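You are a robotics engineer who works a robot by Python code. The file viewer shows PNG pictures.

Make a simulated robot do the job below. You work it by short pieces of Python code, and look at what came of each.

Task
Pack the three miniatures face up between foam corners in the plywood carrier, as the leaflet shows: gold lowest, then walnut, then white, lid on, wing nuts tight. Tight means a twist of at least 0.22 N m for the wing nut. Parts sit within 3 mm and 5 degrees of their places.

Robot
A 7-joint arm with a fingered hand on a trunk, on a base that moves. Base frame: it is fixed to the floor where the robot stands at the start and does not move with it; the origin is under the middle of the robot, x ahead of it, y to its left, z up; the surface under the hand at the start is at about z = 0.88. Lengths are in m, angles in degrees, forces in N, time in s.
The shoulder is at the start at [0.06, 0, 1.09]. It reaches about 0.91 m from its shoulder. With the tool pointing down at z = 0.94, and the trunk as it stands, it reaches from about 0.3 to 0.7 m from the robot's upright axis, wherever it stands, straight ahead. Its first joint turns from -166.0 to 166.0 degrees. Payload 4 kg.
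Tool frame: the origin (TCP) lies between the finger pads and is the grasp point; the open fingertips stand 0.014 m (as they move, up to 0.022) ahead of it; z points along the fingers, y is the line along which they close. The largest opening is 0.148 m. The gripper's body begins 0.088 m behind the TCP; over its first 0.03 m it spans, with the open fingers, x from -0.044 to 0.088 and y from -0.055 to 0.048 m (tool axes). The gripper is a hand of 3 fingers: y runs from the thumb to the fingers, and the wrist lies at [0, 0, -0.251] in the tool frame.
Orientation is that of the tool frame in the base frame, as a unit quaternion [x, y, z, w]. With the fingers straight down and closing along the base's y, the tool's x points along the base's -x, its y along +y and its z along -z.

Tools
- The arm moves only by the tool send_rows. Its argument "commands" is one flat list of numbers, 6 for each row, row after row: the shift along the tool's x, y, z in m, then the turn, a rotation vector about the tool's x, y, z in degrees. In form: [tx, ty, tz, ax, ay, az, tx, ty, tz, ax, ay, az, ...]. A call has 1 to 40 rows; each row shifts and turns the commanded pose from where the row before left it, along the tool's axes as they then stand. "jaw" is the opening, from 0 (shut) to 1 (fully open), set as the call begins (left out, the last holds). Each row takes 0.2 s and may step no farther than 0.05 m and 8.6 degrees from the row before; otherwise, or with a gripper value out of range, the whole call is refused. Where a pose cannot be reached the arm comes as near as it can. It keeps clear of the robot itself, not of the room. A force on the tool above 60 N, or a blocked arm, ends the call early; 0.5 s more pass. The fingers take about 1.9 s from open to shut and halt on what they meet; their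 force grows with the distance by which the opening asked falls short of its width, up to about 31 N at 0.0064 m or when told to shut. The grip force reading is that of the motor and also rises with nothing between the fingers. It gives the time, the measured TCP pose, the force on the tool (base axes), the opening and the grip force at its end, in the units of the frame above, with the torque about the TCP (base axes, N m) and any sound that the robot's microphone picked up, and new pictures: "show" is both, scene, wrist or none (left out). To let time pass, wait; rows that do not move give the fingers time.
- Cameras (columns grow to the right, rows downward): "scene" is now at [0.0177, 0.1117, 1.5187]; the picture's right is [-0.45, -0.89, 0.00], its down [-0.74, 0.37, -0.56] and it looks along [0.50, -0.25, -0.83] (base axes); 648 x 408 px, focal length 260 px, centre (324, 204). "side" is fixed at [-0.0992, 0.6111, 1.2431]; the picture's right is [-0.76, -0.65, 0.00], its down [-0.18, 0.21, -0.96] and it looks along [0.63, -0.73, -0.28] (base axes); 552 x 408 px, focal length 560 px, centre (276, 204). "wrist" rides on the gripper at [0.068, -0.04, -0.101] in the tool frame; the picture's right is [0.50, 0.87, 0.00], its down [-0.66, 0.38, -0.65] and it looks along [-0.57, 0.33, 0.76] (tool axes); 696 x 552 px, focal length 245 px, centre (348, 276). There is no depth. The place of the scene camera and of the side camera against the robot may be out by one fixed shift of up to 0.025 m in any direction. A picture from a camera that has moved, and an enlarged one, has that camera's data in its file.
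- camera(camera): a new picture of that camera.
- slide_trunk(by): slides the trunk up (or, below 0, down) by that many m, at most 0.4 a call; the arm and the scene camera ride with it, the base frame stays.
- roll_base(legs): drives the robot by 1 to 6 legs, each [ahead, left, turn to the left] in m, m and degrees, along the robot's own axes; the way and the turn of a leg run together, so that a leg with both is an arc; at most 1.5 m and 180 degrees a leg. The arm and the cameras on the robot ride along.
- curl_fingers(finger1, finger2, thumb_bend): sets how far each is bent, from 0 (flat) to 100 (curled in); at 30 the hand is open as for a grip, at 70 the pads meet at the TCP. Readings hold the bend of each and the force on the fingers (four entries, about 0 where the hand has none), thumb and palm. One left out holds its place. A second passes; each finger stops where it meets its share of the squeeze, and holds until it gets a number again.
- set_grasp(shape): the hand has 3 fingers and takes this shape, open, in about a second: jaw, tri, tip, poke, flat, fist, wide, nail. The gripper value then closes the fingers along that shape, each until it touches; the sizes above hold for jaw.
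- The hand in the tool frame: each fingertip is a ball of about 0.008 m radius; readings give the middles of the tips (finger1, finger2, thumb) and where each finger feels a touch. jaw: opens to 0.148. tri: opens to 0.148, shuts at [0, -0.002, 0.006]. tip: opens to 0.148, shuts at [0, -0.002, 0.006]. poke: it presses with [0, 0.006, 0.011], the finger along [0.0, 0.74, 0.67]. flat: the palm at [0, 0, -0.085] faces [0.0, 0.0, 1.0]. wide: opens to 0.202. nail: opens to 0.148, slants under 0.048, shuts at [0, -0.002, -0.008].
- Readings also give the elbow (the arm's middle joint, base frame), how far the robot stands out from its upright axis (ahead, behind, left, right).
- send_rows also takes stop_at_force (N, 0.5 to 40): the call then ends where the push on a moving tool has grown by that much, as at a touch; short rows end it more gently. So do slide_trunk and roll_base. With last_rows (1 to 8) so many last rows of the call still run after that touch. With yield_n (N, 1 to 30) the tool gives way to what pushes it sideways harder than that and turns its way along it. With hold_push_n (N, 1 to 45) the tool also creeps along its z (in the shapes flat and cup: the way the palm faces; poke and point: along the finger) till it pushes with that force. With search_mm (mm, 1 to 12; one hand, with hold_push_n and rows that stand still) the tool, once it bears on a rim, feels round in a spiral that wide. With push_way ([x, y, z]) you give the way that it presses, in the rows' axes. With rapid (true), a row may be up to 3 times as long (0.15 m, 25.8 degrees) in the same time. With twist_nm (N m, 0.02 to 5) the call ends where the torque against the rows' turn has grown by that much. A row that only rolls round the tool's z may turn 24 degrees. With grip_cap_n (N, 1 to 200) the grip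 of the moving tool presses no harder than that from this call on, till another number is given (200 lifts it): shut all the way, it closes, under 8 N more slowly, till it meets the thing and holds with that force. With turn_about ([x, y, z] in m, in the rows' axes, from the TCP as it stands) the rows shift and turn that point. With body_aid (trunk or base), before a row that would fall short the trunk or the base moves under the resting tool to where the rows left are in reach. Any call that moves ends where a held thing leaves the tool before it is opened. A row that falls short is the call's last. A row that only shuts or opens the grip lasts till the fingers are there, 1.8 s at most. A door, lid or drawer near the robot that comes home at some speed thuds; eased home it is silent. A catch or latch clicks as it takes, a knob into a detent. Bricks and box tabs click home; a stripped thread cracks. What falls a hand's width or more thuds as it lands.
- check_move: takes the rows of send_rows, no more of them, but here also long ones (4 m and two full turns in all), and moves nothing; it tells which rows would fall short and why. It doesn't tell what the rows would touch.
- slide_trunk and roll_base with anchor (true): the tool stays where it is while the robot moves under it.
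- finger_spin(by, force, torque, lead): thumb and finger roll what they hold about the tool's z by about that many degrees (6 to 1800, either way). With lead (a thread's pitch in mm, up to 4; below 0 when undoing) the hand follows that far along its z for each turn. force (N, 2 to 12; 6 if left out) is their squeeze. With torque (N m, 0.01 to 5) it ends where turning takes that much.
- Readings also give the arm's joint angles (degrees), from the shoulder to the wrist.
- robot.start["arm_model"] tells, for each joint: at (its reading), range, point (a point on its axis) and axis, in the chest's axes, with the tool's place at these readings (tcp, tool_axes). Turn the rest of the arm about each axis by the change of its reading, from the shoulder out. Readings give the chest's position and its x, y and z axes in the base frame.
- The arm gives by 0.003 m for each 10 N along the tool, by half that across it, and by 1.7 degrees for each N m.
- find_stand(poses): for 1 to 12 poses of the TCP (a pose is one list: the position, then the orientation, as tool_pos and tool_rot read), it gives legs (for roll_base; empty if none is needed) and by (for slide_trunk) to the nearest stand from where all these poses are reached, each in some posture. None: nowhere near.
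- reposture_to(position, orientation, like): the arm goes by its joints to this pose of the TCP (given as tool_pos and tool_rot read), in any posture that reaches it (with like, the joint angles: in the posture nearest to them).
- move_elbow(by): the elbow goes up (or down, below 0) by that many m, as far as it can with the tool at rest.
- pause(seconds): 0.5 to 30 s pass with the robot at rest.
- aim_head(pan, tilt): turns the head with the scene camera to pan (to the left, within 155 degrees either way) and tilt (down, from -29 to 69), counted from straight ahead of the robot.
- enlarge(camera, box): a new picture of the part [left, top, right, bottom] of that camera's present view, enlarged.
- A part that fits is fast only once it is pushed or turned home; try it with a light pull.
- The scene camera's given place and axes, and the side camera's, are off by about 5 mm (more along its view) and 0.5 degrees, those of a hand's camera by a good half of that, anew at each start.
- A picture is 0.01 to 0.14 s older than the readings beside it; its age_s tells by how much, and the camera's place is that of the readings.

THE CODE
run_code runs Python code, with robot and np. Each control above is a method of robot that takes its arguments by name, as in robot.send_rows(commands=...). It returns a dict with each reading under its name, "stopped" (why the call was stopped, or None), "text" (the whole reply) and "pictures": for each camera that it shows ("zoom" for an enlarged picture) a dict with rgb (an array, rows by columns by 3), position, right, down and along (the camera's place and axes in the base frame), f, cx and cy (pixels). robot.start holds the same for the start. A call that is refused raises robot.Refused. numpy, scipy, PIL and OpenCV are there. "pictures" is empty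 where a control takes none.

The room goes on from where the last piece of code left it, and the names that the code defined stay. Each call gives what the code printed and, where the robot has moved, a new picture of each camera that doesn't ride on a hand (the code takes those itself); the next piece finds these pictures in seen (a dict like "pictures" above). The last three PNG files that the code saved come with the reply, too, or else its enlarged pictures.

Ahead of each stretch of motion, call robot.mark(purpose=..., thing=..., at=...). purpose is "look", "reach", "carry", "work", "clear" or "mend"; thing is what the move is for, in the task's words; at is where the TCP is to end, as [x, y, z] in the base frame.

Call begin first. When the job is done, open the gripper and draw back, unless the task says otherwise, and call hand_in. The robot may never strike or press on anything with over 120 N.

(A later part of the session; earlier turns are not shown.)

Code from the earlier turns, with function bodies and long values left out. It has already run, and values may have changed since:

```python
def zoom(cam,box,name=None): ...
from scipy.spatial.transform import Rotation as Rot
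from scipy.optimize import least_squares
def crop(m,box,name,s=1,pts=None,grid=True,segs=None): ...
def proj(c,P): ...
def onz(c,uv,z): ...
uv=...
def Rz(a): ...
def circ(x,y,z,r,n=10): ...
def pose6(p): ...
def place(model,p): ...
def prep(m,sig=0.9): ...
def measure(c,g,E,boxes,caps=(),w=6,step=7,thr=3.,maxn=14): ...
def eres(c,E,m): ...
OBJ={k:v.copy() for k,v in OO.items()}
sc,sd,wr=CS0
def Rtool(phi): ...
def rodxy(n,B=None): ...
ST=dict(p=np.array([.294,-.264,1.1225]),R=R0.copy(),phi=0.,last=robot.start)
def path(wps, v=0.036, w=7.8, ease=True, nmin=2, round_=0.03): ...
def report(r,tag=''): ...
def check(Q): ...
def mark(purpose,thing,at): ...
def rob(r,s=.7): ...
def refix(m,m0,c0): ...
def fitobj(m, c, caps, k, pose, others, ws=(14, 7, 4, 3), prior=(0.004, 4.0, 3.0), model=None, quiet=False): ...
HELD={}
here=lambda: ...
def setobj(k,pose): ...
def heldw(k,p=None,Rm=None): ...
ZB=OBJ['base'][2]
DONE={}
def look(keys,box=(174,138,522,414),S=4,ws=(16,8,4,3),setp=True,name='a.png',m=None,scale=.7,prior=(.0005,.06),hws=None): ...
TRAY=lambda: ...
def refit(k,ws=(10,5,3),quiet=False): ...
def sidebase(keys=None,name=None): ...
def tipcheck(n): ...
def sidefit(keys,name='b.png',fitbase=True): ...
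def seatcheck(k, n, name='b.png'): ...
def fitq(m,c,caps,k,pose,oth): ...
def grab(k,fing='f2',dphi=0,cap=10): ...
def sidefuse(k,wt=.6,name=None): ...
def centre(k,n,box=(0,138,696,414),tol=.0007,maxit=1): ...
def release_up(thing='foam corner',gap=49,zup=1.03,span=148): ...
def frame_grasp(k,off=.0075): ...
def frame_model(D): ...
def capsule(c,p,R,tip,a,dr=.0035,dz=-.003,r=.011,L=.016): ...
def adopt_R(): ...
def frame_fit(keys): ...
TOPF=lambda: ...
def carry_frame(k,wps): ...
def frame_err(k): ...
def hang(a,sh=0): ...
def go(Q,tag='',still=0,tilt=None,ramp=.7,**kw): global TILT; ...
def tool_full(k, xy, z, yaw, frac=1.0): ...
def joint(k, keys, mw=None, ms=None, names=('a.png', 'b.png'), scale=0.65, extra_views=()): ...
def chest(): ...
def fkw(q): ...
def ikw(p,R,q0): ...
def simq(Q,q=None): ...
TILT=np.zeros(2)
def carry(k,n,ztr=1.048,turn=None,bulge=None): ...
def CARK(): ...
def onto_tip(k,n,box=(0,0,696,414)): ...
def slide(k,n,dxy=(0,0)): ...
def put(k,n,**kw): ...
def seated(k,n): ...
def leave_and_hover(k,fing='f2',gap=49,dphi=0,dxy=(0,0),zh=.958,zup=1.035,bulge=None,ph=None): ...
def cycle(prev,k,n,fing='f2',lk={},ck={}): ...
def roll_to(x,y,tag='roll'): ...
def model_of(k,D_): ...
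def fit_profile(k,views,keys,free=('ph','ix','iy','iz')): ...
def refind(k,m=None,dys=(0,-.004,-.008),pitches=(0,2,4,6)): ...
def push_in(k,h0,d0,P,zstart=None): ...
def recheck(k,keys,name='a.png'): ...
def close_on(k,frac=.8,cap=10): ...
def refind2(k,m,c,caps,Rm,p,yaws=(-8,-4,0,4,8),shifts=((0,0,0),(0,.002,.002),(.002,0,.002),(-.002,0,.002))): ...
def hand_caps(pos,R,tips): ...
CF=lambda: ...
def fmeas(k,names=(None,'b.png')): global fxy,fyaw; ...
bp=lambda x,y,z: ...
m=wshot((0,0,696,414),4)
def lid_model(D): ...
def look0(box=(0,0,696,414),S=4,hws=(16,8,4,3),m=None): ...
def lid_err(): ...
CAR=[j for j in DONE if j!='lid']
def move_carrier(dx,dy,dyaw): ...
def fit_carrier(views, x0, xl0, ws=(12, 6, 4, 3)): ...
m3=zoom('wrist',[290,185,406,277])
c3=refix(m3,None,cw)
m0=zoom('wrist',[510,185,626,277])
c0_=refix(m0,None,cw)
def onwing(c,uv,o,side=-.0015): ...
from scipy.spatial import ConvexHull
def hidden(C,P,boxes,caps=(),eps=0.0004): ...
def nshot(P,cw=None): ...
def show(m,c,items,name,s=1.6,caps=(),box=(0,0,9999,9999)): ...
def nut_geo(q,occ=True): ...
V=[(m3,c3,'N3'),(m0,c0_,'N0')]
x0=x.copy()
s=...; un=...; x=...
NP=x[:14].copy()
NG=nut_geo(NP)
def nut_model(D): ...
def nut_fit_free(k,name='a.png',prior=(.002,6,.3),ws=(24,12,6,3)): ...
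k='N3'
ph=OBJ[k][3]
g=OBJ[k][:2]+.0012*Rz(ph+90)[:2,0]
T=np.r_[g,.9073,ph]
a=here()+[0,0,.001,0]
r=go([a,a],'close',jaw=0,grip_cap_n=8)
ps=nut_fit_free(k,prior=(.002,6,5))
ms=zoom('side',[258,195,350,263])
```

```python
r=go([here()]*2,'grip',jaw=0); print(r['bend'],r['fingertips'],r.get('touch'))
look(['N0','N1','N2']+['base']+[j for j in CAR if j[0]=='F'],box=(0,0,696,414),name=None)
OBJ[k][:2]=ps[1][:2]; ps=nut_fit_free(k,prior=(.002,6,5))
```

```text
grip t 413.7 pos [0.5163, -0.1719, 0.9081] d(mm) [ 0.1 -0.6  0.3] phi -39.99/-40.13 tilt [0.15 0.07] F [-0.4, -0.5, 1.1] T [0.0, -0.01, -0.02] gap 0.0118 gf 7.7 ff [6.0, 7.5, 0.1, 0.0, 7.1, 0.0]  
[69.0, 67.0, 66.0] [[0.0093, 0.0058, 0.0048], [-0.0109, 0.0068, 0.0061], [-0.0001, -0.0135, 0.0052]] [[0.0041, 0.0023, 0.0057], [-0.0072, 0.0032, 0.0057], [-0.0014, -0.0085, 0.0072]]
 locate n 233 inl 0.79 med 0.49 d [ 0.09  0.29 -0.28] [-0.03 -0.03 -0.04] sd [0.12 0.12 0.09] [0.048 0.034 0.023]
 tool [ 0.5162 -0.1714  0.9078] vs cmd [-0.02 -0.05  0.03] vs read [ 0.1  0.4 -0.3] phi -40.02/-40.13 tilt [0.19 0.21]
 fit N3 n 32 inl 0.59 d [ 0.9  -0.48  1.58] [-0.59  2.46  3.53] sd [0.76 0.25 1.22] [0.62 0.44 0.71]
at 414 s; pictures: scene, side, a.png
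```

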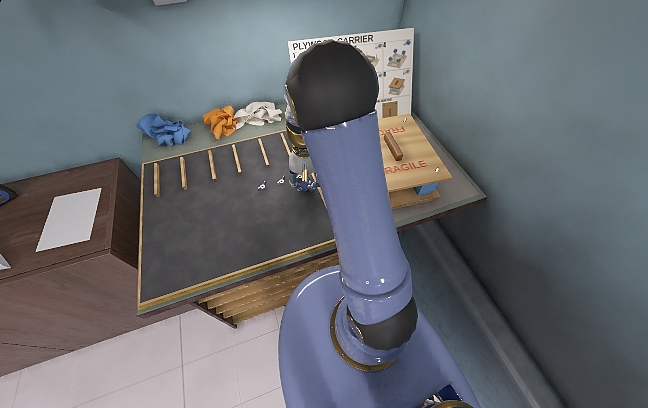

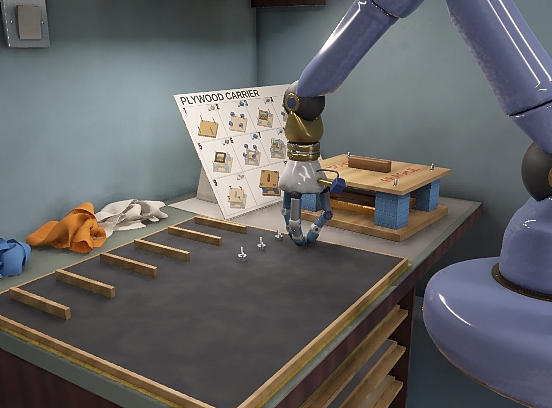

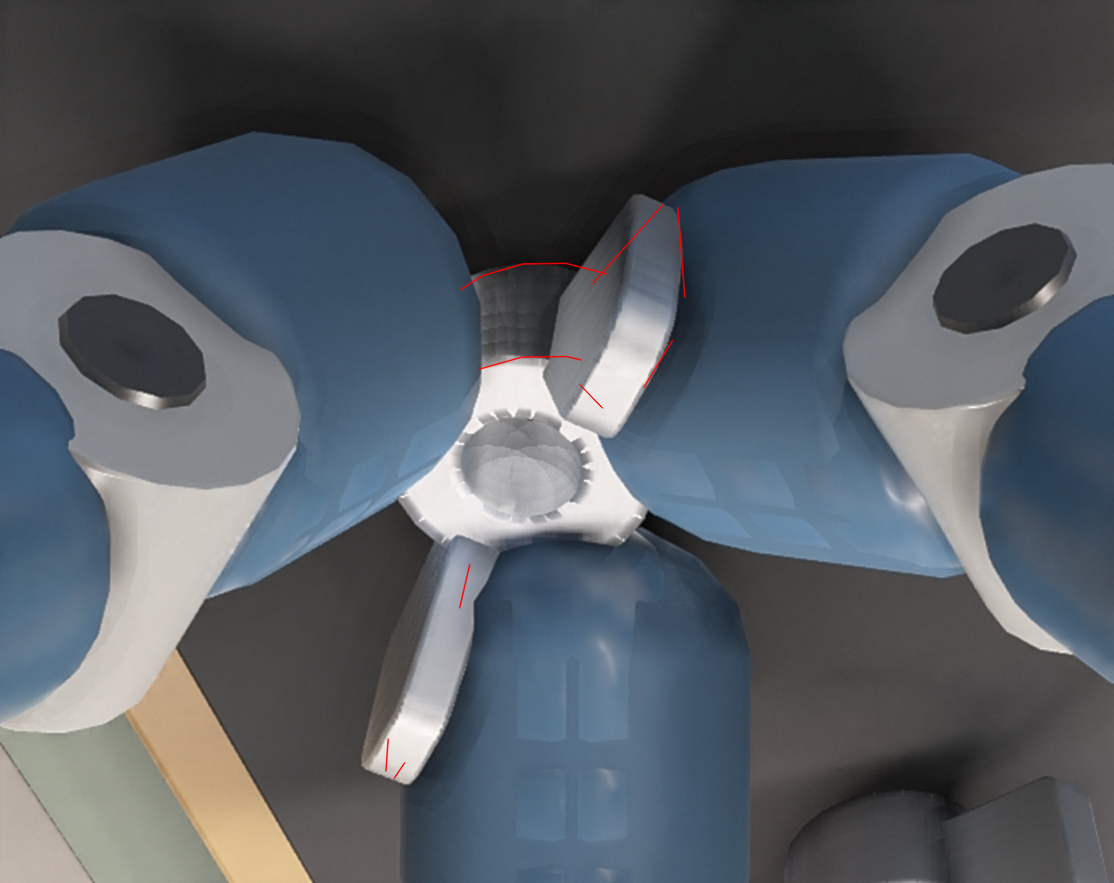

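```python
NG=(np.concatenate([NG[0],np.array(circ(0,0,-.0005,.00341,14))]),NG[1]) if len(NG[0])<60 else NG
NSEL=np.arange(len(NG[0]))
def tipcaps(p,Rm,tips,r=.0105):
    out=[]
    for t in tips:
        t=np.array(t); u=np.r_[t[:2]/np.linalg.norm(t[:2]),0]; ax=u*.72+np.array([0,0,-.69])
        for s in (.0025,.008,.014,.02,.028): out.append((p+Rm@(t+ax*s),r))
        out+=[(p+Rm@(t+u*(.02+.005*i)+[0,0,-.02-.01*i]),.011) for i in range(1,4)]
    return out
def nut_held(k,side=True,multi=True,names=('a.png','b.png'),sbox=None):
    # pose of the held nut from the wrist zoom and the side zoom; the tool's pose is taken from ST
    p,Rm=ST['pm'],ST['Rm']; Rh,th=HELD[k]; caps=tipcaps(p,Rm,ST['last']['fingertips'])
    m,c=nshot(p+Rm@th); views=[(m,c,1.)]
    if side:
        uv=(proj(sd,p+Rm@th)-[sd['cx'],sd['cy']])*560.5/sd['f']+[276,204]; l=float(np.clip(round(uv[0]-46),0,460)); t=float(np.clip(round(uv[1]-34),0,340))
        ms=zoom('side',[l,t,l+92,t+68]); views.append((ms,refix(ms,None,sd),1.))
    best=None
    starts=[(0,0,0)]+([(dx,dy,a) for dx,dy,a in ((0,-.002,0),(0,.0015,0),(.0015,-.001,0),(-.0015,-.001,0),(0,-.001,6),(0,-.001,-6))] if multi else [])
    pri=np.r_[.002,.002,.0012,5,5,8]
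    for dx,dy,a in starts:
        R0=Rm@Rh; t0=p+Rm@th; x=np.r_[Rm@[dx,dy,0],0,0,a]
        ps=lambda x:(Rot.from_rotvec(np.radians(x[3:])).as_matrix()@R0,t0+x[:3])
        for w in (14,8,4,3):
            E,Bx=place(NG,ps(x)); MS=[(c_,measure(c_,prep(m_),E,Bx,caps,w=w if i==0 else min(w,3))) for i,(m_,c_,_) in enumerate(views) if i==0 or w<=4]; MS=[q for q in MS if q[1] is not None]
            f=lambda x:np.r_[rob(np.concatenate([eres(c_,place(NG,ps(x))[0],q) for c_,q in MS]),max(.7,w/5)),x/pri]
            s=least_squares(f,x,x_scale=[.001]*3+[1]*3); x=s.x
        res=[eres(c_,place(NG,ps(x))[0],q) for c_,q in MS]; sc=np.sum(abs(res[0])<1)
        if best is None or sc>best[0]: best=(sc,[(len(q),round(float(np.mean(abs(q)<1)),2)) for q in res],ps(x),np.sqrt(np.diag(np.linalg.inv(s.jac.T@s.jac))))
    R_,t_=best[2]; HELD[k]=(Rm.T@R_,Rm.T@(t_-p)); tw,yaw,tl_,Rw=heldw(k)
    print(' nut',best[1],'in hand',np.round(HELD[k][1]*1e3,2),'yaw-phi %.1f'%((yaw-ST['phi']+90)%180-90),'tilt',np.round(tl_,1),'sd',np.round(best[3]*[1e3,1e3,1e3,1,1,1],2))
    if names[0]: show(m,c,[(k,best[2])],names[0],1.5,caps)
    if side and names[1]:
        uv=proj(views[1][1],t_); show(views[1][0],views[1][1],[(k,best[2])],names[1],4,caps,box=(uv[0]-130,uv[1]-100,uv[0]+130,uv[1]+100))
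    return best
R_,t_=pose6(OBJ[k]); Rt=ST['Rm']; HELD[k]=(Rt.T@R_,np.array([-.0005,-.0018,.006]))
RN={'N3':'nl','N2':'fr','N1':'nr','N0':'fl'}
mark('carry','wing nut',[*rodxy('nl'),ZB+.1012+.009+.006])
p=ST['p'].copy(); r=go([np.r_[p[:2],p[2]+dz,ST['phi']] for dz in (.003,.011,.022,.028)],'lift'); print(r['fingertips'],r.get('touch'))
_H=HELD.pop(k); look(['N0','N1','N2']+['base']+[j for j in CAR if j[0]=='F'],box=(0,0,696,414),name=None); HELD[k]=_H
b=nut_held(k)
```

```text
lift t 414.9 pos [0.5166, -0.1735, 0.9369] d(mm) [ 0.4 -2.1  1.1] phi -39.99/-40.13 tilt [0.15 0.07] F [-0.8, -0.2, -0.3] T [0.0, -0.04, -0.01] gap 0.0095 gf 5.8 ff [2.9, 2.3, 0.0, 0.0, 4.5, 0.0]  
[[0.0067, 0.0042, 0.0044], [-0.0092, 0.0042, 0.0038], [-0.0002, -0.011, 0.0046]] [[0.0031, -0.0012, 0.007], [-0.005, 0.0001, 0.0068], [-0.0017, -0.0096, 0.0132]]
 locate n 181 inl 0.75 med 0.36 d [-0.29  0.9  -0.29] [-0.03 -0.05  0.16] sd [0.13 0.18 0.08] [0.051 0.036 0.015]
 tool [ 0.5156 -0.1723  0.9359] vs cmd [-0.64 -0.94  0.11] vs read [-0.3  1.  -0.3] phi -39.89/-40.13 tilt [0.15 0.19]
 nut [(26, 0.65), (10, 0.3)] in hand [-0.21 -3.03  6.16] yaw-phi -4.2 tilt [1.5 0.4] sd [0.21 0.12 0.3  0.61 1.24 0.37]
at 415 s; pictures: scene, side, a.png, b.png
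```

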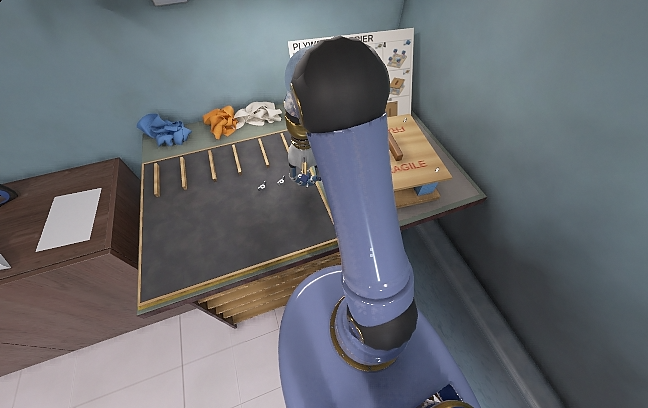

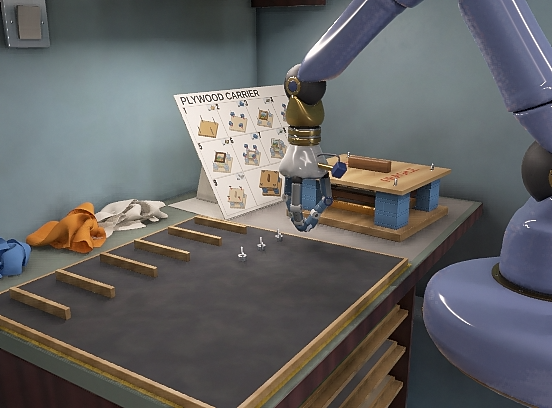

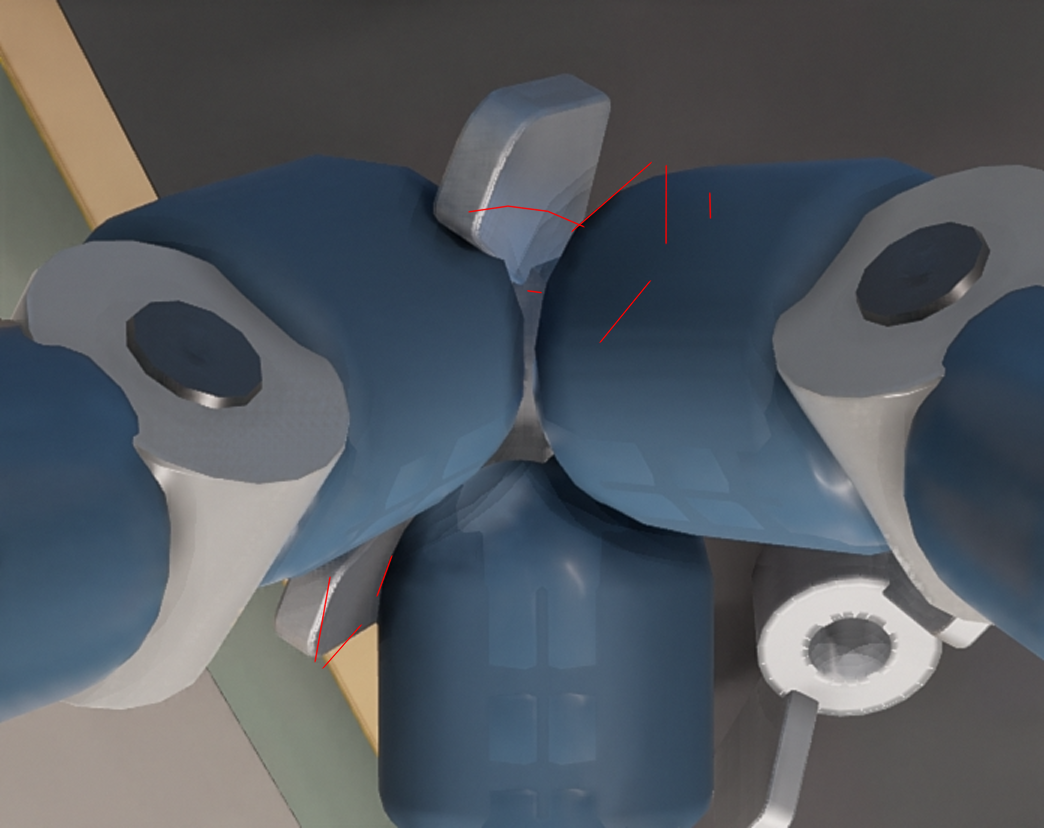

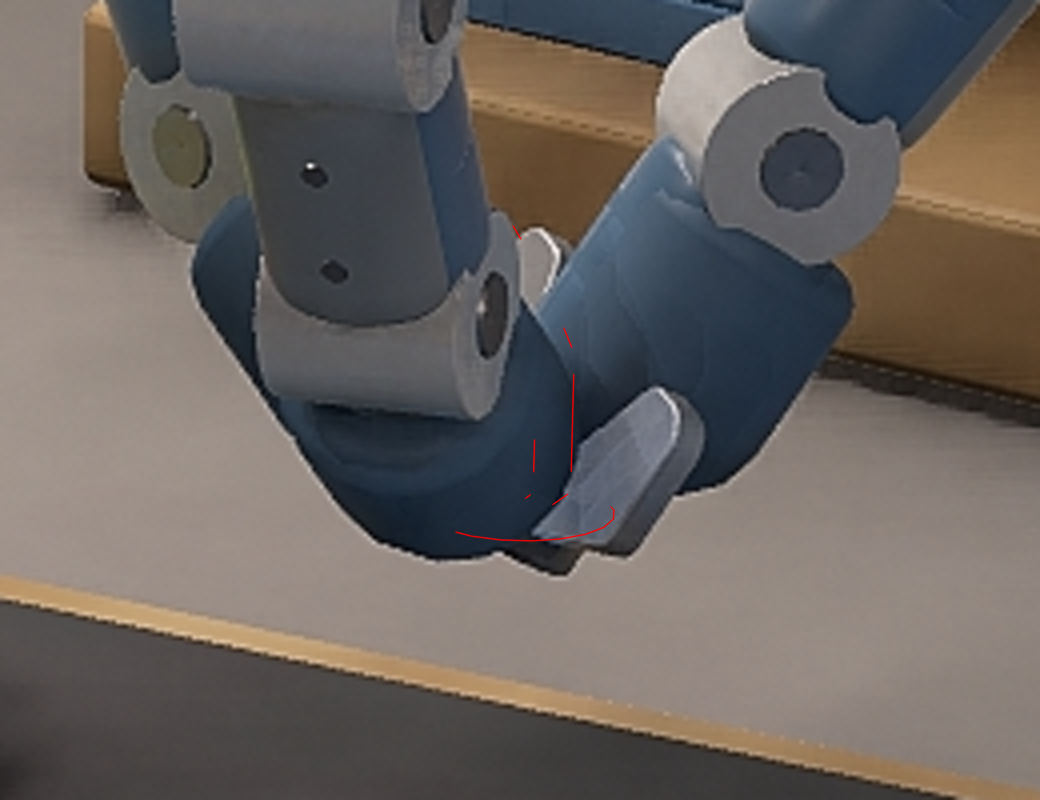

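```python
Rt=ST['Rm']; R0=Rz(ST['phi']); res=[]
def tipcaps(p,Rm,tips,r=.0095):
    out=[]
    for t in tips:
        t=np.array(t); u=np.r_[t[:2]/np.linalg.norm(t[:2]),0]; ax=u*.72+np.array([0,0,-.69])
        for s in (.0025,.008,.014,.02,.028): out.append((p+Rm@(t+ax*s),r))
    return out
for roll in (24,32,40):
    for off in ((0,-.003,.006),(0,-.005,.008),(0,-.002,.008)):
        HELD[k]=(Rt.T@R0@Rot.from_rotvec(np.radians([roll,0,0])).as_matrix(),np.array(off))
        b=nut_held(k,multi=False,names=(None,None)); res.append((b[0]+b[1][-1][0]*b[1][-1][1],HELD[k]))
HELD[k]=max(res,key=lambda q:q[0])[1]; b=nut_held(k,multi=False)
```

```text
nut [(30, 0.43), (8, 0.5)] in hand [ 0.71 -2.33  5.85] yaw-phi -0.4 tilt [ 22.9 -13.9] sd [0.28 0.17 0.45 1.02 0.51 0.36]
 nut [(29, 0.55), (15, 0.4)] in hand [-1.26 -5.13  8.62] yaw-phi -2.8 tilt [ 16.5 -16.8] sd [0.16 0.14 0.22 0.88 0.59 0.38]
 nut [(21, 0.57), (11, 0.45)] in hand [ 0.71 -1.85  7.3 ] yaw-phi -1.5 tilt [ 15.6 -19.9] sd [0.19 0.17 0.29 1.25 0.8  0.44]
 nut [(42, 0.55), (12, 0.42)] in hand [-0.36 -3.11  6.75] yaw-phi -2.7 tilt [ 18.3 -25. ] sd [0.22 0.16 0.3  0.84 0.56 0.33]
 nut [(43, 0.53), (15, 0.4)] in hand [-1.63 -5.75  8.12] yaw-phi 0.4 tilt [ 17.4 -19.9] sd [0.19 0.09 0.28 0.55 0.5  0.27]
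 nut [(31, 0.74), (10, 0.4)] in hand [ 0.11 -1.04  7.71] yaw-phi 2.2 tilt [ 25.7 -23.2] sd [0.21 0.35 0.36 1.58 0.92 0.23]
 nut [(35, 0.66), (16, 0.38)] in hand [-0.56 -3.2   6.98] yaw-phi 0.6 tilt [ 23.1 -21.6] sd [0.18 0.18 0.24 0.83 0.48 0.31]
 nut [(32, 0.62), (12, 0.5)] in hand [-0.48 -6.01  8.43] yaw-phi -3.7 tilt [ 23.2 -23.5] sd [0.18 0.1  0.24 0.58 0.43 0.33]
 nut [(36, 0.67), (13, 0.46)] in hand [-0.83 -3.07  7.35] yaw-phi 0.4 tilt [ 22.9 -22.2] sd [0.22 0.16 0.28 0.8  0.49 0.36]
 nut [(39, 0.59), (14, 0.43)] in hand [-1.5  -3.35  7.76] yaw-phi 0.1 tilt [ 20.5 -21.5] sd [0.19 0.15 0.25 0.72 0.37 0.32]
at 415 s; pictures: a.png, b.png
```

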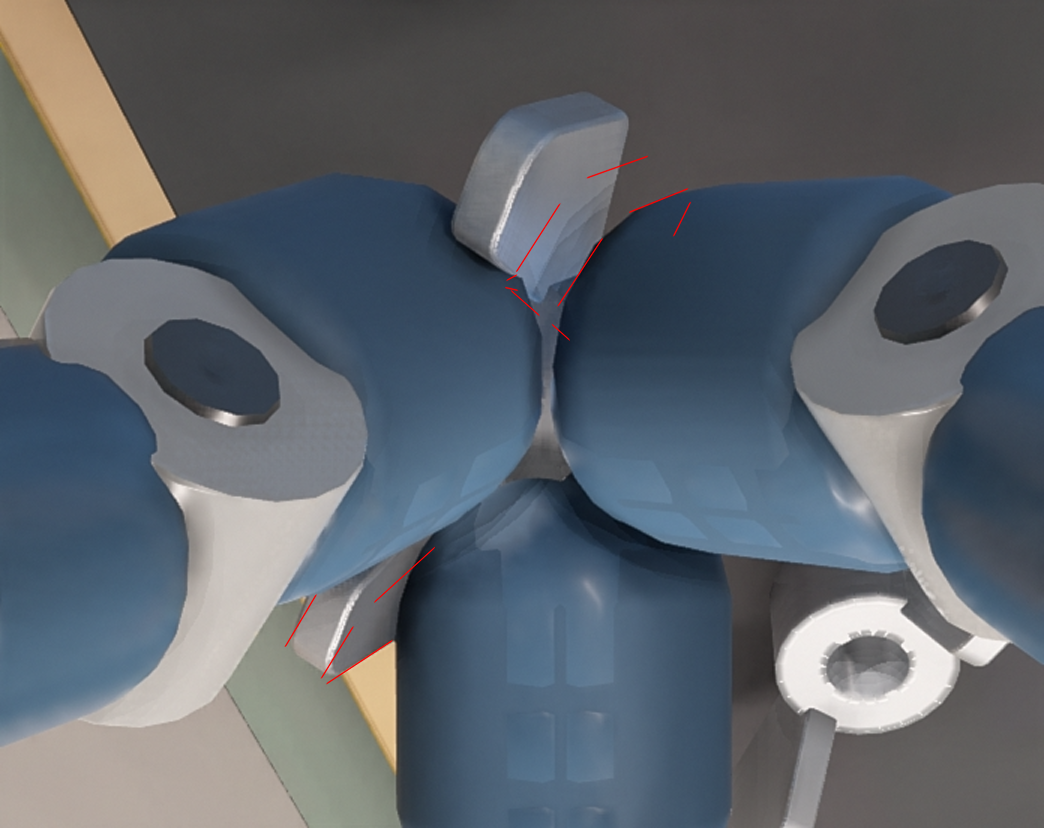

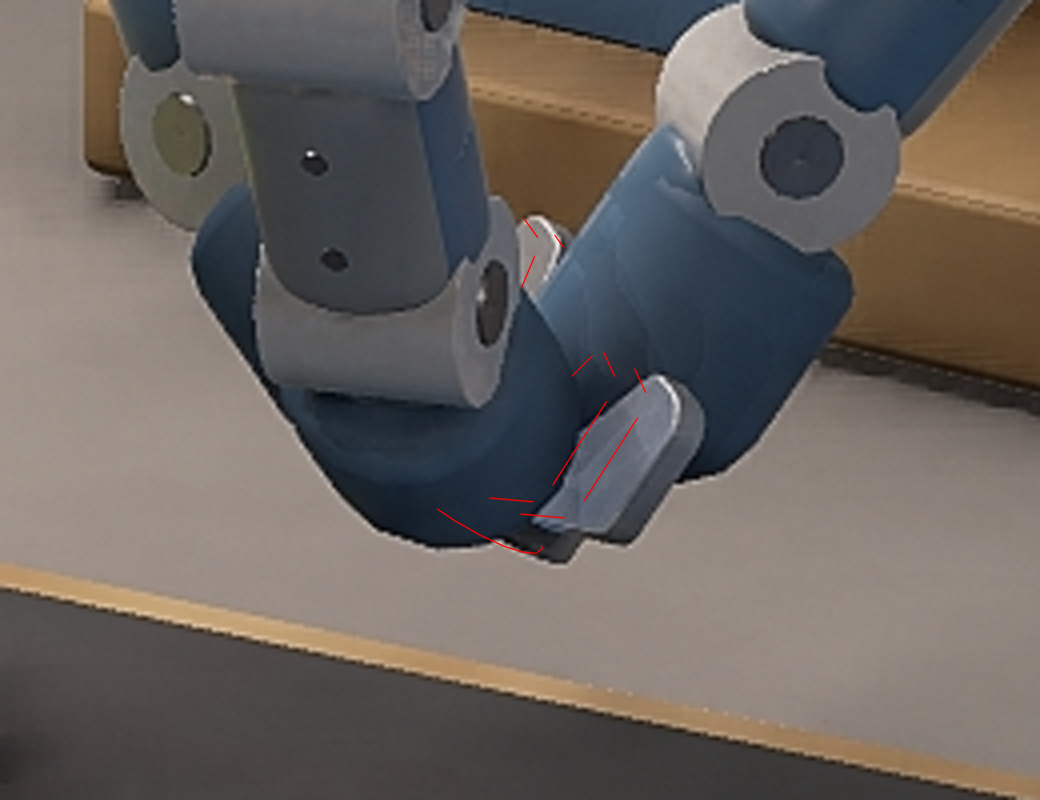

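```python
ph=ST['phi']; tl=np.array([-np.sin(np.radians(ph+90)),np.cos(np.radians(ph+90))])*16
p=ST['p'].copy(); T=np.array([.502,-.158,.914,ph])
mark('mend','wing nut',[T[0],T[1],.909])
Q=[np.r_[p[:2]+(T[:2]-p[:2])*u,p[2]+(T[2]-p[2])*v,ph] for u,v in ((.15,.05),(.5,.25),(.85,.55),(1,.85),(1,1))]+[T-[0,0,d,0] for d in (.002,.0035,.005)]
r=go(Q,'set down',tilt=tl,ramp=.5,stop_at_force=1.5); print(r['fingertips'],r.get('touch'))
uv=(proj(sd,ST['p'])-[sd['cx'],sd['cy']])*560.5/sd['f']+[276,204]
ms=zoom('side',[round(uv[0])-46,round(uv[1])-34,round(uv[0])+46,round(uv[1])+34]); crop(ms,[150,110,400,330],'b.png',4.,grid=False)
m=zoom('wrist',[290,220,406,312]); crop(m,[0,0,999,999],'a.png',1.4,grid=False);
```

```text
Traceback (most recent call last):
  File "code144", line 6, in <module>
    r=go(Q,'set down',tilt=tl,ramp=.5,stop_at_force=1.5); print(r['fingertips'],r.get('touch'))
  File "code60", line 10, in go
    r=robot.send_rows(commands=rows_between(poses,ST['p'],ST['R']),**kw)
Refused: row 1 steps farther than a row can; nothing moved
at 415 s; pictures: scene, side
```

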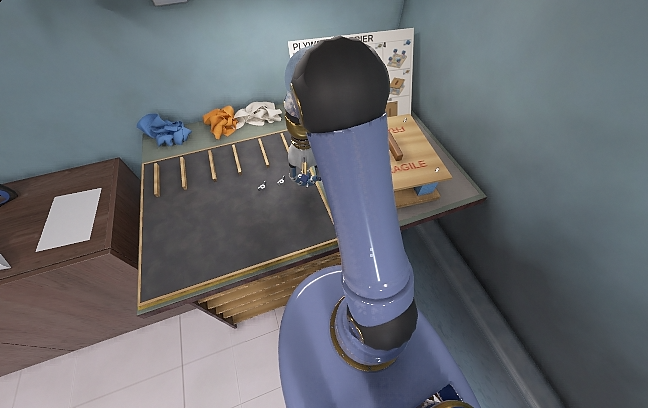

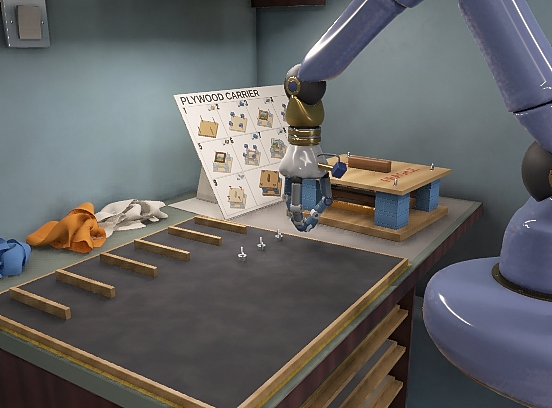

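```python
print(ST['p'],ST['phi'],TILT,np.round(ST['R'],3)); print(np.round(np.array(Q),4)); print(tl)
```

```text
[ 0.5156 -0.1723  0.9359] -40.134716566924666 [0. 0.] [[-0.765  0.645  0.   ]
 [ 0.645  0.765  0.   ]
 [ 0.     0.    -1.   ]]
[[  0.5135  -0.1702   0.9348 -40.1347]
 [  0.5088  -0.1652   0.9304 -40.1347]
 [  0.504   -0.1601   0.9239 -40.1347]
 [  0.502   -0.158    0.9173 -40.1347]
 [  0.502   -0.158    0.914  -40.1347]
 [  0.502   -0.158    0.912  -40.1347]
 [  0.502   -0.158    0.9105 -40.1347]
 [  0.502   -0.158    0.909  -40.1347]]
[-12.2325  10.3134]
at 415 s; pictures: none, as the robot has not moved
```

```python
R0=np.diag([-1.,1.,-1.]); print(np.abs(Rtool(ST['phi'])-ST['R']).max())
import types,dis
mine=set('names n f p r g ph ph0 Q k zs ms cs mw cw0 caps dd o cw R_ t_ Rt H0 T tl a c e m x s w Wp Sp Qm o_ i_ n_ H_ l_ h_ tw yaw tl_ Rw best Rm psi ok sq Qt hx d z0 sc c0 B bp PT c1 PL ex BX y j L pr ps E Bx q m2 z P mz m3 c3 m0 c0_ V x0 un MS b res R0 uv cz th dy zb i'.split())
def gl(co):
    s_={i.argval for i in dis.get_instructions(co) if i.opname in('LOAD_GLOBAL',)}
    for c_ in co.co_consts:
        if isinstance(c_,types.CodeType): s_|=gl(c_)
    return s_
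for nm,fn in list(globals().items()):
    if isinstance(fn,types.FunctionType) and fn.__globals__ is globals():
        hit=gl(fn.__code__)&mine
        if hit: print(nm,hit)
```

```text
0.0
segs {'BX', 'PL'}
T2 {'B', 'sc'}
res2 {'MS'}
Rtool {'R0'}
phi_of {'R0'}
fit_profile {'caps'}
f {'un', 'x0', 'MS', 'V'}
bp {'B'}
un {'V'}
at 415 s; pictures: none, as the robot has not moved
```

```python
r=go(Q,'set down',tilt=tl,ramp=.5,stop_at_force=1.5); print(r['fingertips'],r.get('touch'))
def sidezoom(P,name='b.png',half=(125,110),s=4.):
    uv=(proj(sd,P)-[sd['cx'],sd['cy']])*560.5/sd['f']+[276,204]; l=float(np.clip(round(uv[0]-46),0,460)); t=float(np.clip(round(uv[1]-34),0,340))
    ms=zoom('side',[l,t,l+92,t+68]); cs=refix(ms,None,sd); u=proj(cs,P)
    if name: crop(ms,[u[0]-half[0],u[1]-half[1],u[0]+half[0],u[1]+half[1]],name,s,grid=False)
    return ms,cs
sidezoom(ST['p'])
m=zoom('wrist',[290,220,406,312]); crop(m,[0,0,999,999],'a.png',1.4,grid=False);
```

```text
set down t 417.6 pos [0.503, -0.157, 0.9099] d(mm) [1.  1.  0.9] phi -40.16/-40.13 tilt [-11.84  10.25] F [-0.8, 0.2, 0.5] T [0.01, 0.04, -0.02] gap 0.0093 gf 5.7 ff [2.9, 2.8, 0.1, 0.0, 6.0, 0.0] STOP stopped in row 8: the force on the tool changed by as much as was asked; the commanded pose now lies on the row's line, as far along as the tool got
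[[0.0076, 0.003, 0.0048], [-0.0092, 0.0042, 0.0038], [-0.0002, -0.011, 0.0046]] [[0.0039, -0.0007, 0.0071], [-0.0049, 0.0007, 0.0086], [-0.0019, -0.0103, 0.0131]]
at 418 s; pictures: scene, side, b.png, a.png
```

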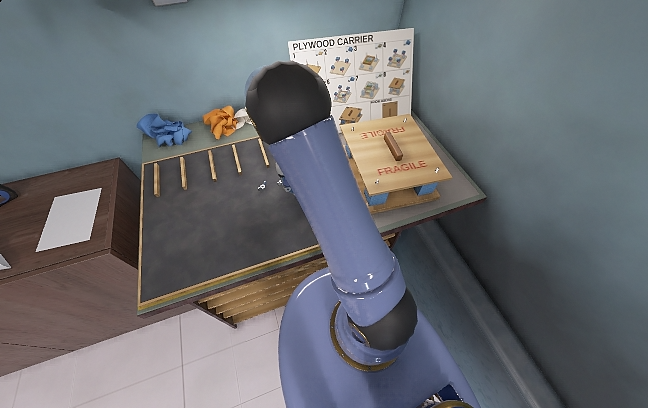

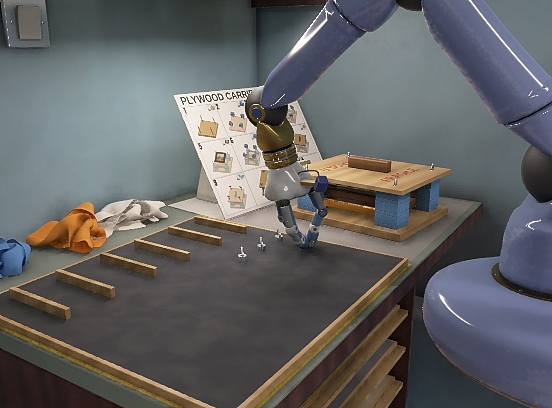

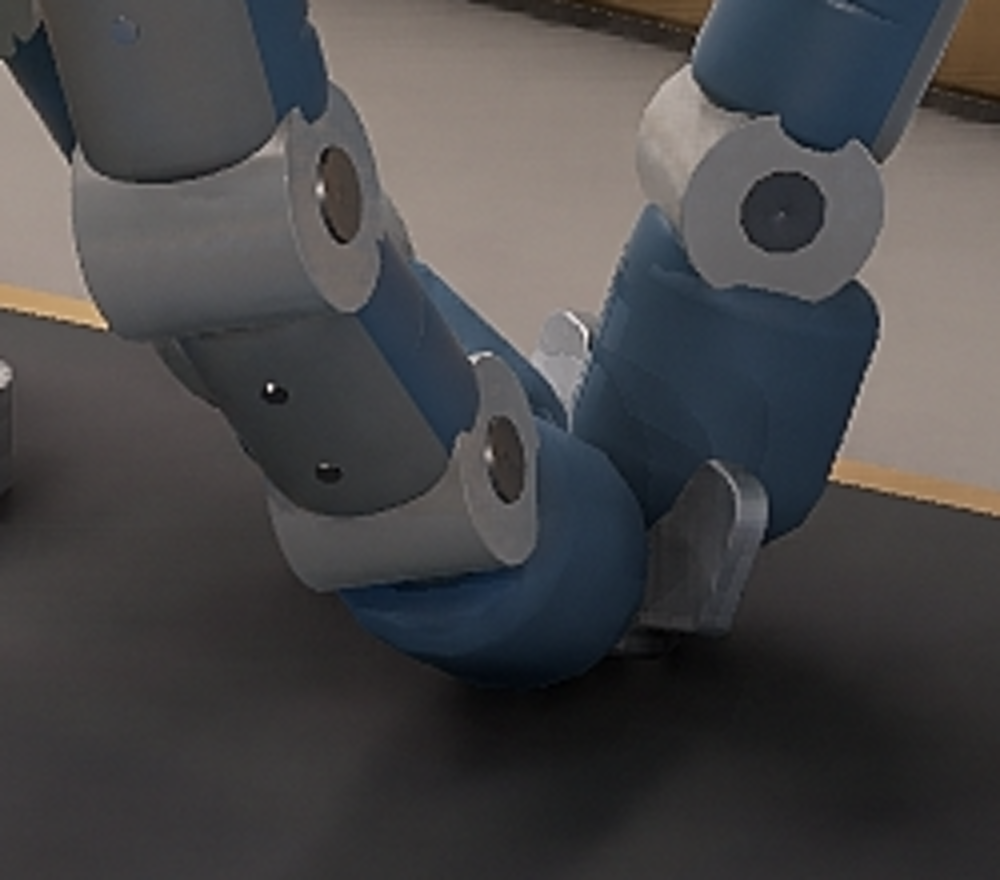

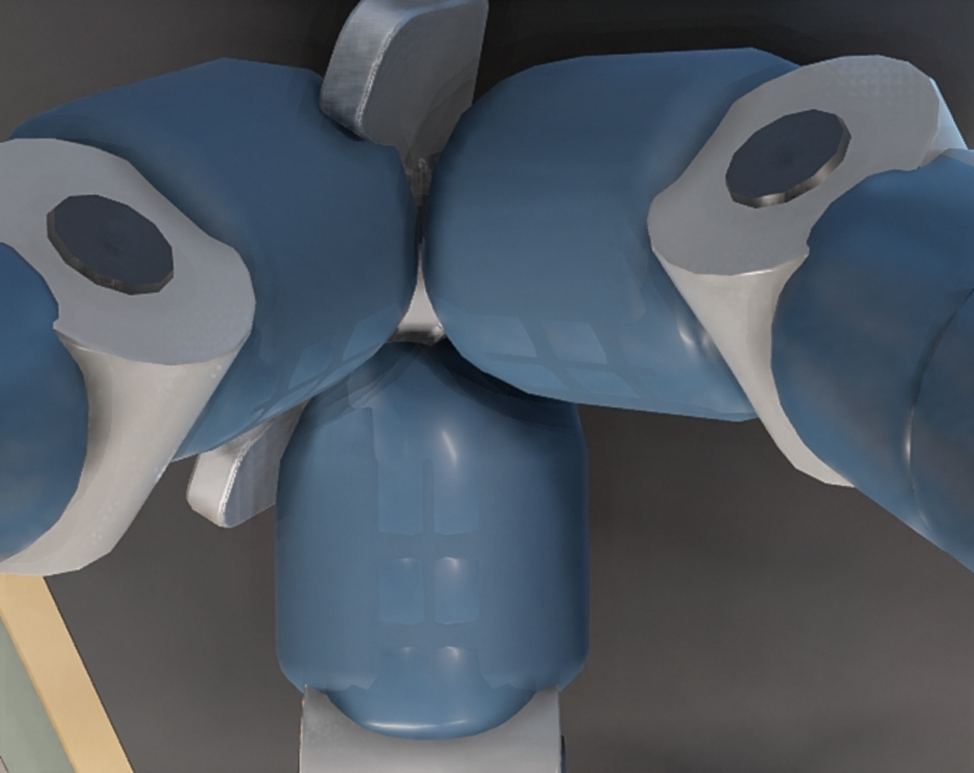

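```python
a=here(); HELD.pop('N3',None)
r=go([a,a+[0,0,.001,0],a+[0,0,.003,0]],'open',jaw=28/148); print(r['fingertips'],r.get('touch'))
sidezoom(ST['p'])
m=zoom('wrist',[290,205,406,297]); crop(m,[0,0,999,999],'a.png',1.4,grid=False);
```

```text
open t 419.4 pos [0.503, -0.1569, 0.914] d(mm) [0.  0.1 1.1] phi -40.16/-40.13 tilt [-11.78  10.11] F [0.6, -0.6, -0.5] T [0.0, -0.02, 0.01] gap 0.0291 gf 0.1 ff [0.0, 0.0, 0.0, 0.0, 0.1, 0.1]  
[[0.0188, 0.0105, 0.0059], [-0.0177, 0.0111, 0.0052], [0.0, -0.0223, 0.0061]] None
at 419 s; pictures: scene, side, b.png, a.png
```

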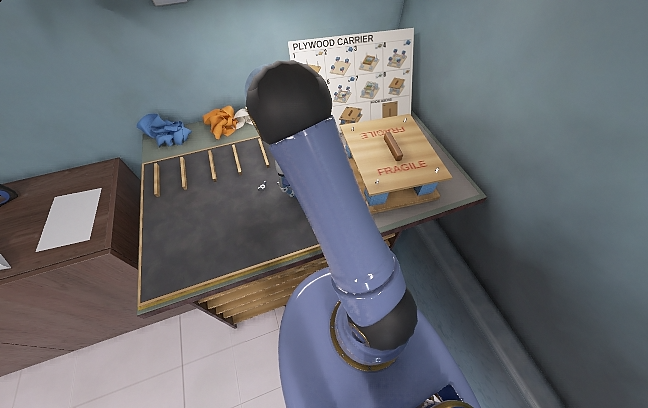

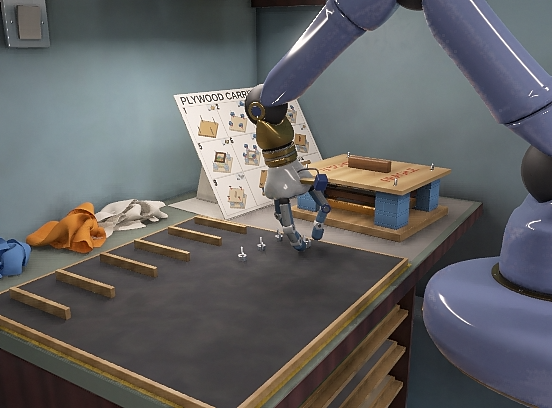

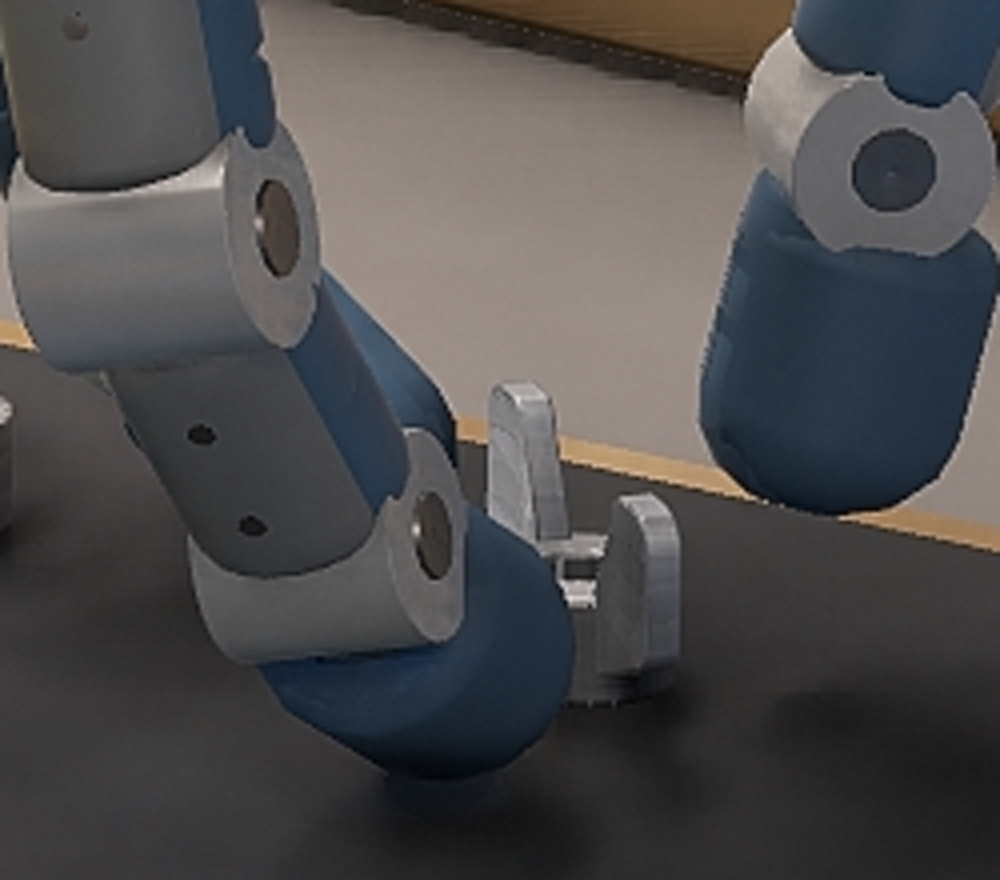

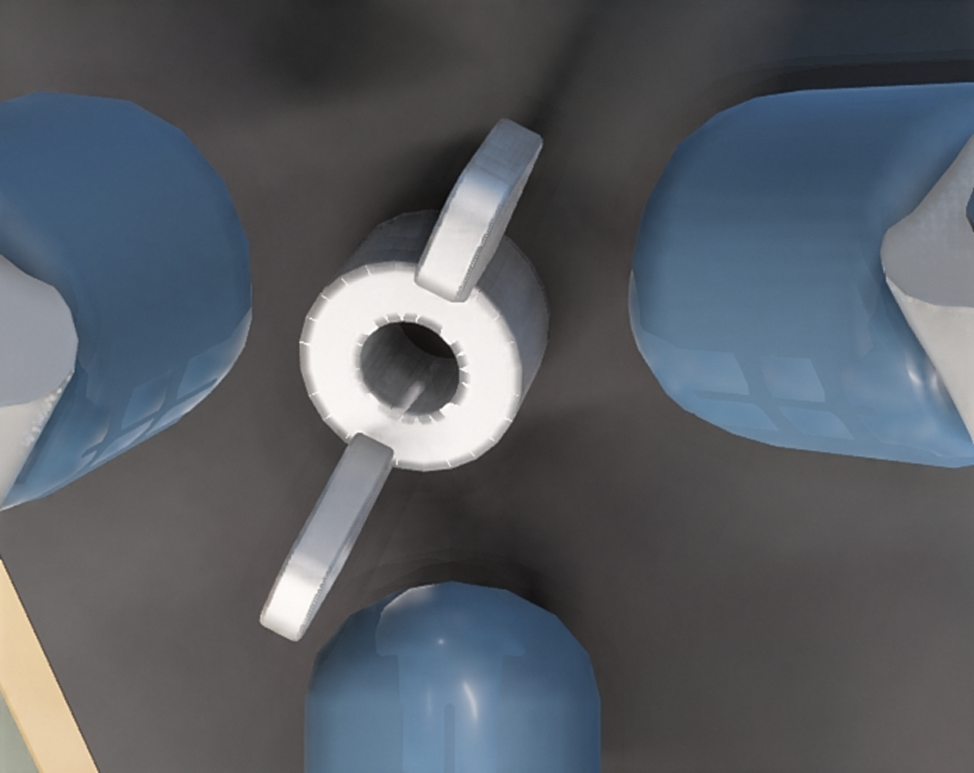

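```python
k='N3'; LM=lambda k:[j for j in ('N0','N1','N2','N3') if j!=k and j not in DONE and j not in HELD]+['base']+[j for j in CAR if j[0]=='F']
look(LM(k),box=(0,0,696,414),name=None)
mm=zoom('wrist',[290,205,406,297]); cc=refix(mm,None,ST['c']); P=onz(cc,np.array([410,368])/1.4,.9018)
A_=onz(cc,np.array([478,195])/1.4,.9113); B_=onz(cc,np.array([290,610])/1.4,.9113); OBJ[k]=np.r_[P,np.degrees(np.arctan2(*(B_-A_)[[1,0]]))]; print(OBJ[k])
ps=nut_fit_free(k,prior=(.001,5,.2),ws=(12,6,3)); setobj(k,ps); OBJ[k][2]=.9018; print(OBJ[k])
def wing_grasp(k):
    o=OBJ[k]; return o[:2]-.0085*Rz(o[3])[:2,0], o[3]+90
g,ph=wing_grasp(k); p=ST['p'].copy(); ph0=ST['phi']; print(g,ph)
mark('reach','wing nut',[*g,.912])
Q=path([[p[0],p[1],.934,ph0],[*g,.94,ph-8],[*g,.936,ph]],round_=.006)
c=check(Q); print(len(Q),c,simq(Q))
if 'every row' in c:
    r=go(Q,'hover',jaw=70/148,tilt=(0,0),ramp=.5,grip_cap_n=12); print(r['fingertips'],r['joint angles'])
    r=robot.curl_fingers(finger1=63,finger2=63); report(r,'curl'); print(r['bend'],r['fingertips'])
    look(LM(k),box=(0,0,696,414),name='b.png',scale=.45); ps=nut_fit_free(k,prior=(.001,5,.2)); setobj(k,ps); OBJ[k][2]=.9018; print(OBJ[k])
```

```text
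locate n 251 inl 0.82 med 0.39 d [ 0.55 -0.1  -1.06] [ 0.   -0.05  0.04] sd [0.1  0.1  0.06] [0.045 0.024 0.009]
 tool [ 0.5027 -0.1576  0.9126] vs cmd [-0.26 -0.61 -0.26] vs read [ 0.6  0.  -1.1] phi -39.97/-40.13 tilt [-11.83  10.2 ]
[  0.4993  -0.1624   0.9018 -31.9347]
 fit N3 n 154 inl 0.79 d [ 0.31 -0.22 -0.19] [ 0.14 -0.09 -0.23] sd [0.1  0.08 0.23] [0.14 0.16 0.06]
[  0.4996  -0.1626   0.9018 -32.1677]
[ 0.4924 -0.1581] 57.832271729420654
15 every row is in reach (array([   8.,   20.,    4.,  116.,   -2.,   44., -136.]), 0.0)
hover t 422.7 pos [0.4929, -0.158, 0.9374] d(mm) [0.5 0.1 1.4] phi 57.90/57.83 tilt [0.1  0.06] F [0.0, 1.0, 0.1] T [-0.03, 0.02, -0.01] gap 0.0706 gf 0.1 ff [0.0, 0.0, 0.0, 0.1, 0.0, 0.1]  
[[0.0373, 0.0221, 0.0057], [-0.0377, 0.0217, 0.006], [-0.0007, -0.0424, 0.0062]] [9.7, 19.9, 5.8, 115.6, -2.8, 44.7, -135.2]
curl t 424.0 pos [0.4928, -0.1579, 0.9374] d(mm) [0.4 0.2 1.4] phi 57.80/57.83 tilt [0. 0.] F [-0.1, -0.1, 0.8] T [0.0, 0.01, 0.02] gap 0.0455 gf 0.1 ff [0.0, 0.1, 0.1, 0.0, 0.0, 0.1]  
[60.0, 60.0, 51.0] [[0.0229, 0.013, 0.0063], [-0.0238, 0.0128, 0.0063], [-0.0007, -0.0424, 0.0062]]
 locate n 142 inl 0.83 med 0.35 d [-0.98  0.29 -0.58] [-0.02 -0.05  0.01] sd [0.21 0.22 0.27] [0.048 0.052 0.05 ]
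 tool [ 0.4921 -0.1584  0.9361] vs cmd [-0.33 -0.28  0.13] vs read [-1.1  0.3 -0.6] phi 57.80/57.83 tilt [-0.03  0.01]
 fit N3 n 164 inl 0.87 d [-0.31  0.22 -0.27] [ 0.07  0.03 -0.07] sd [0.03 0.11 0.22] [0.13 0.15 0.12]
[  0.4993  -0.1624   0.9018 -32.2379]
at 424 s; pictures: scene, side, b.png, a.png
```

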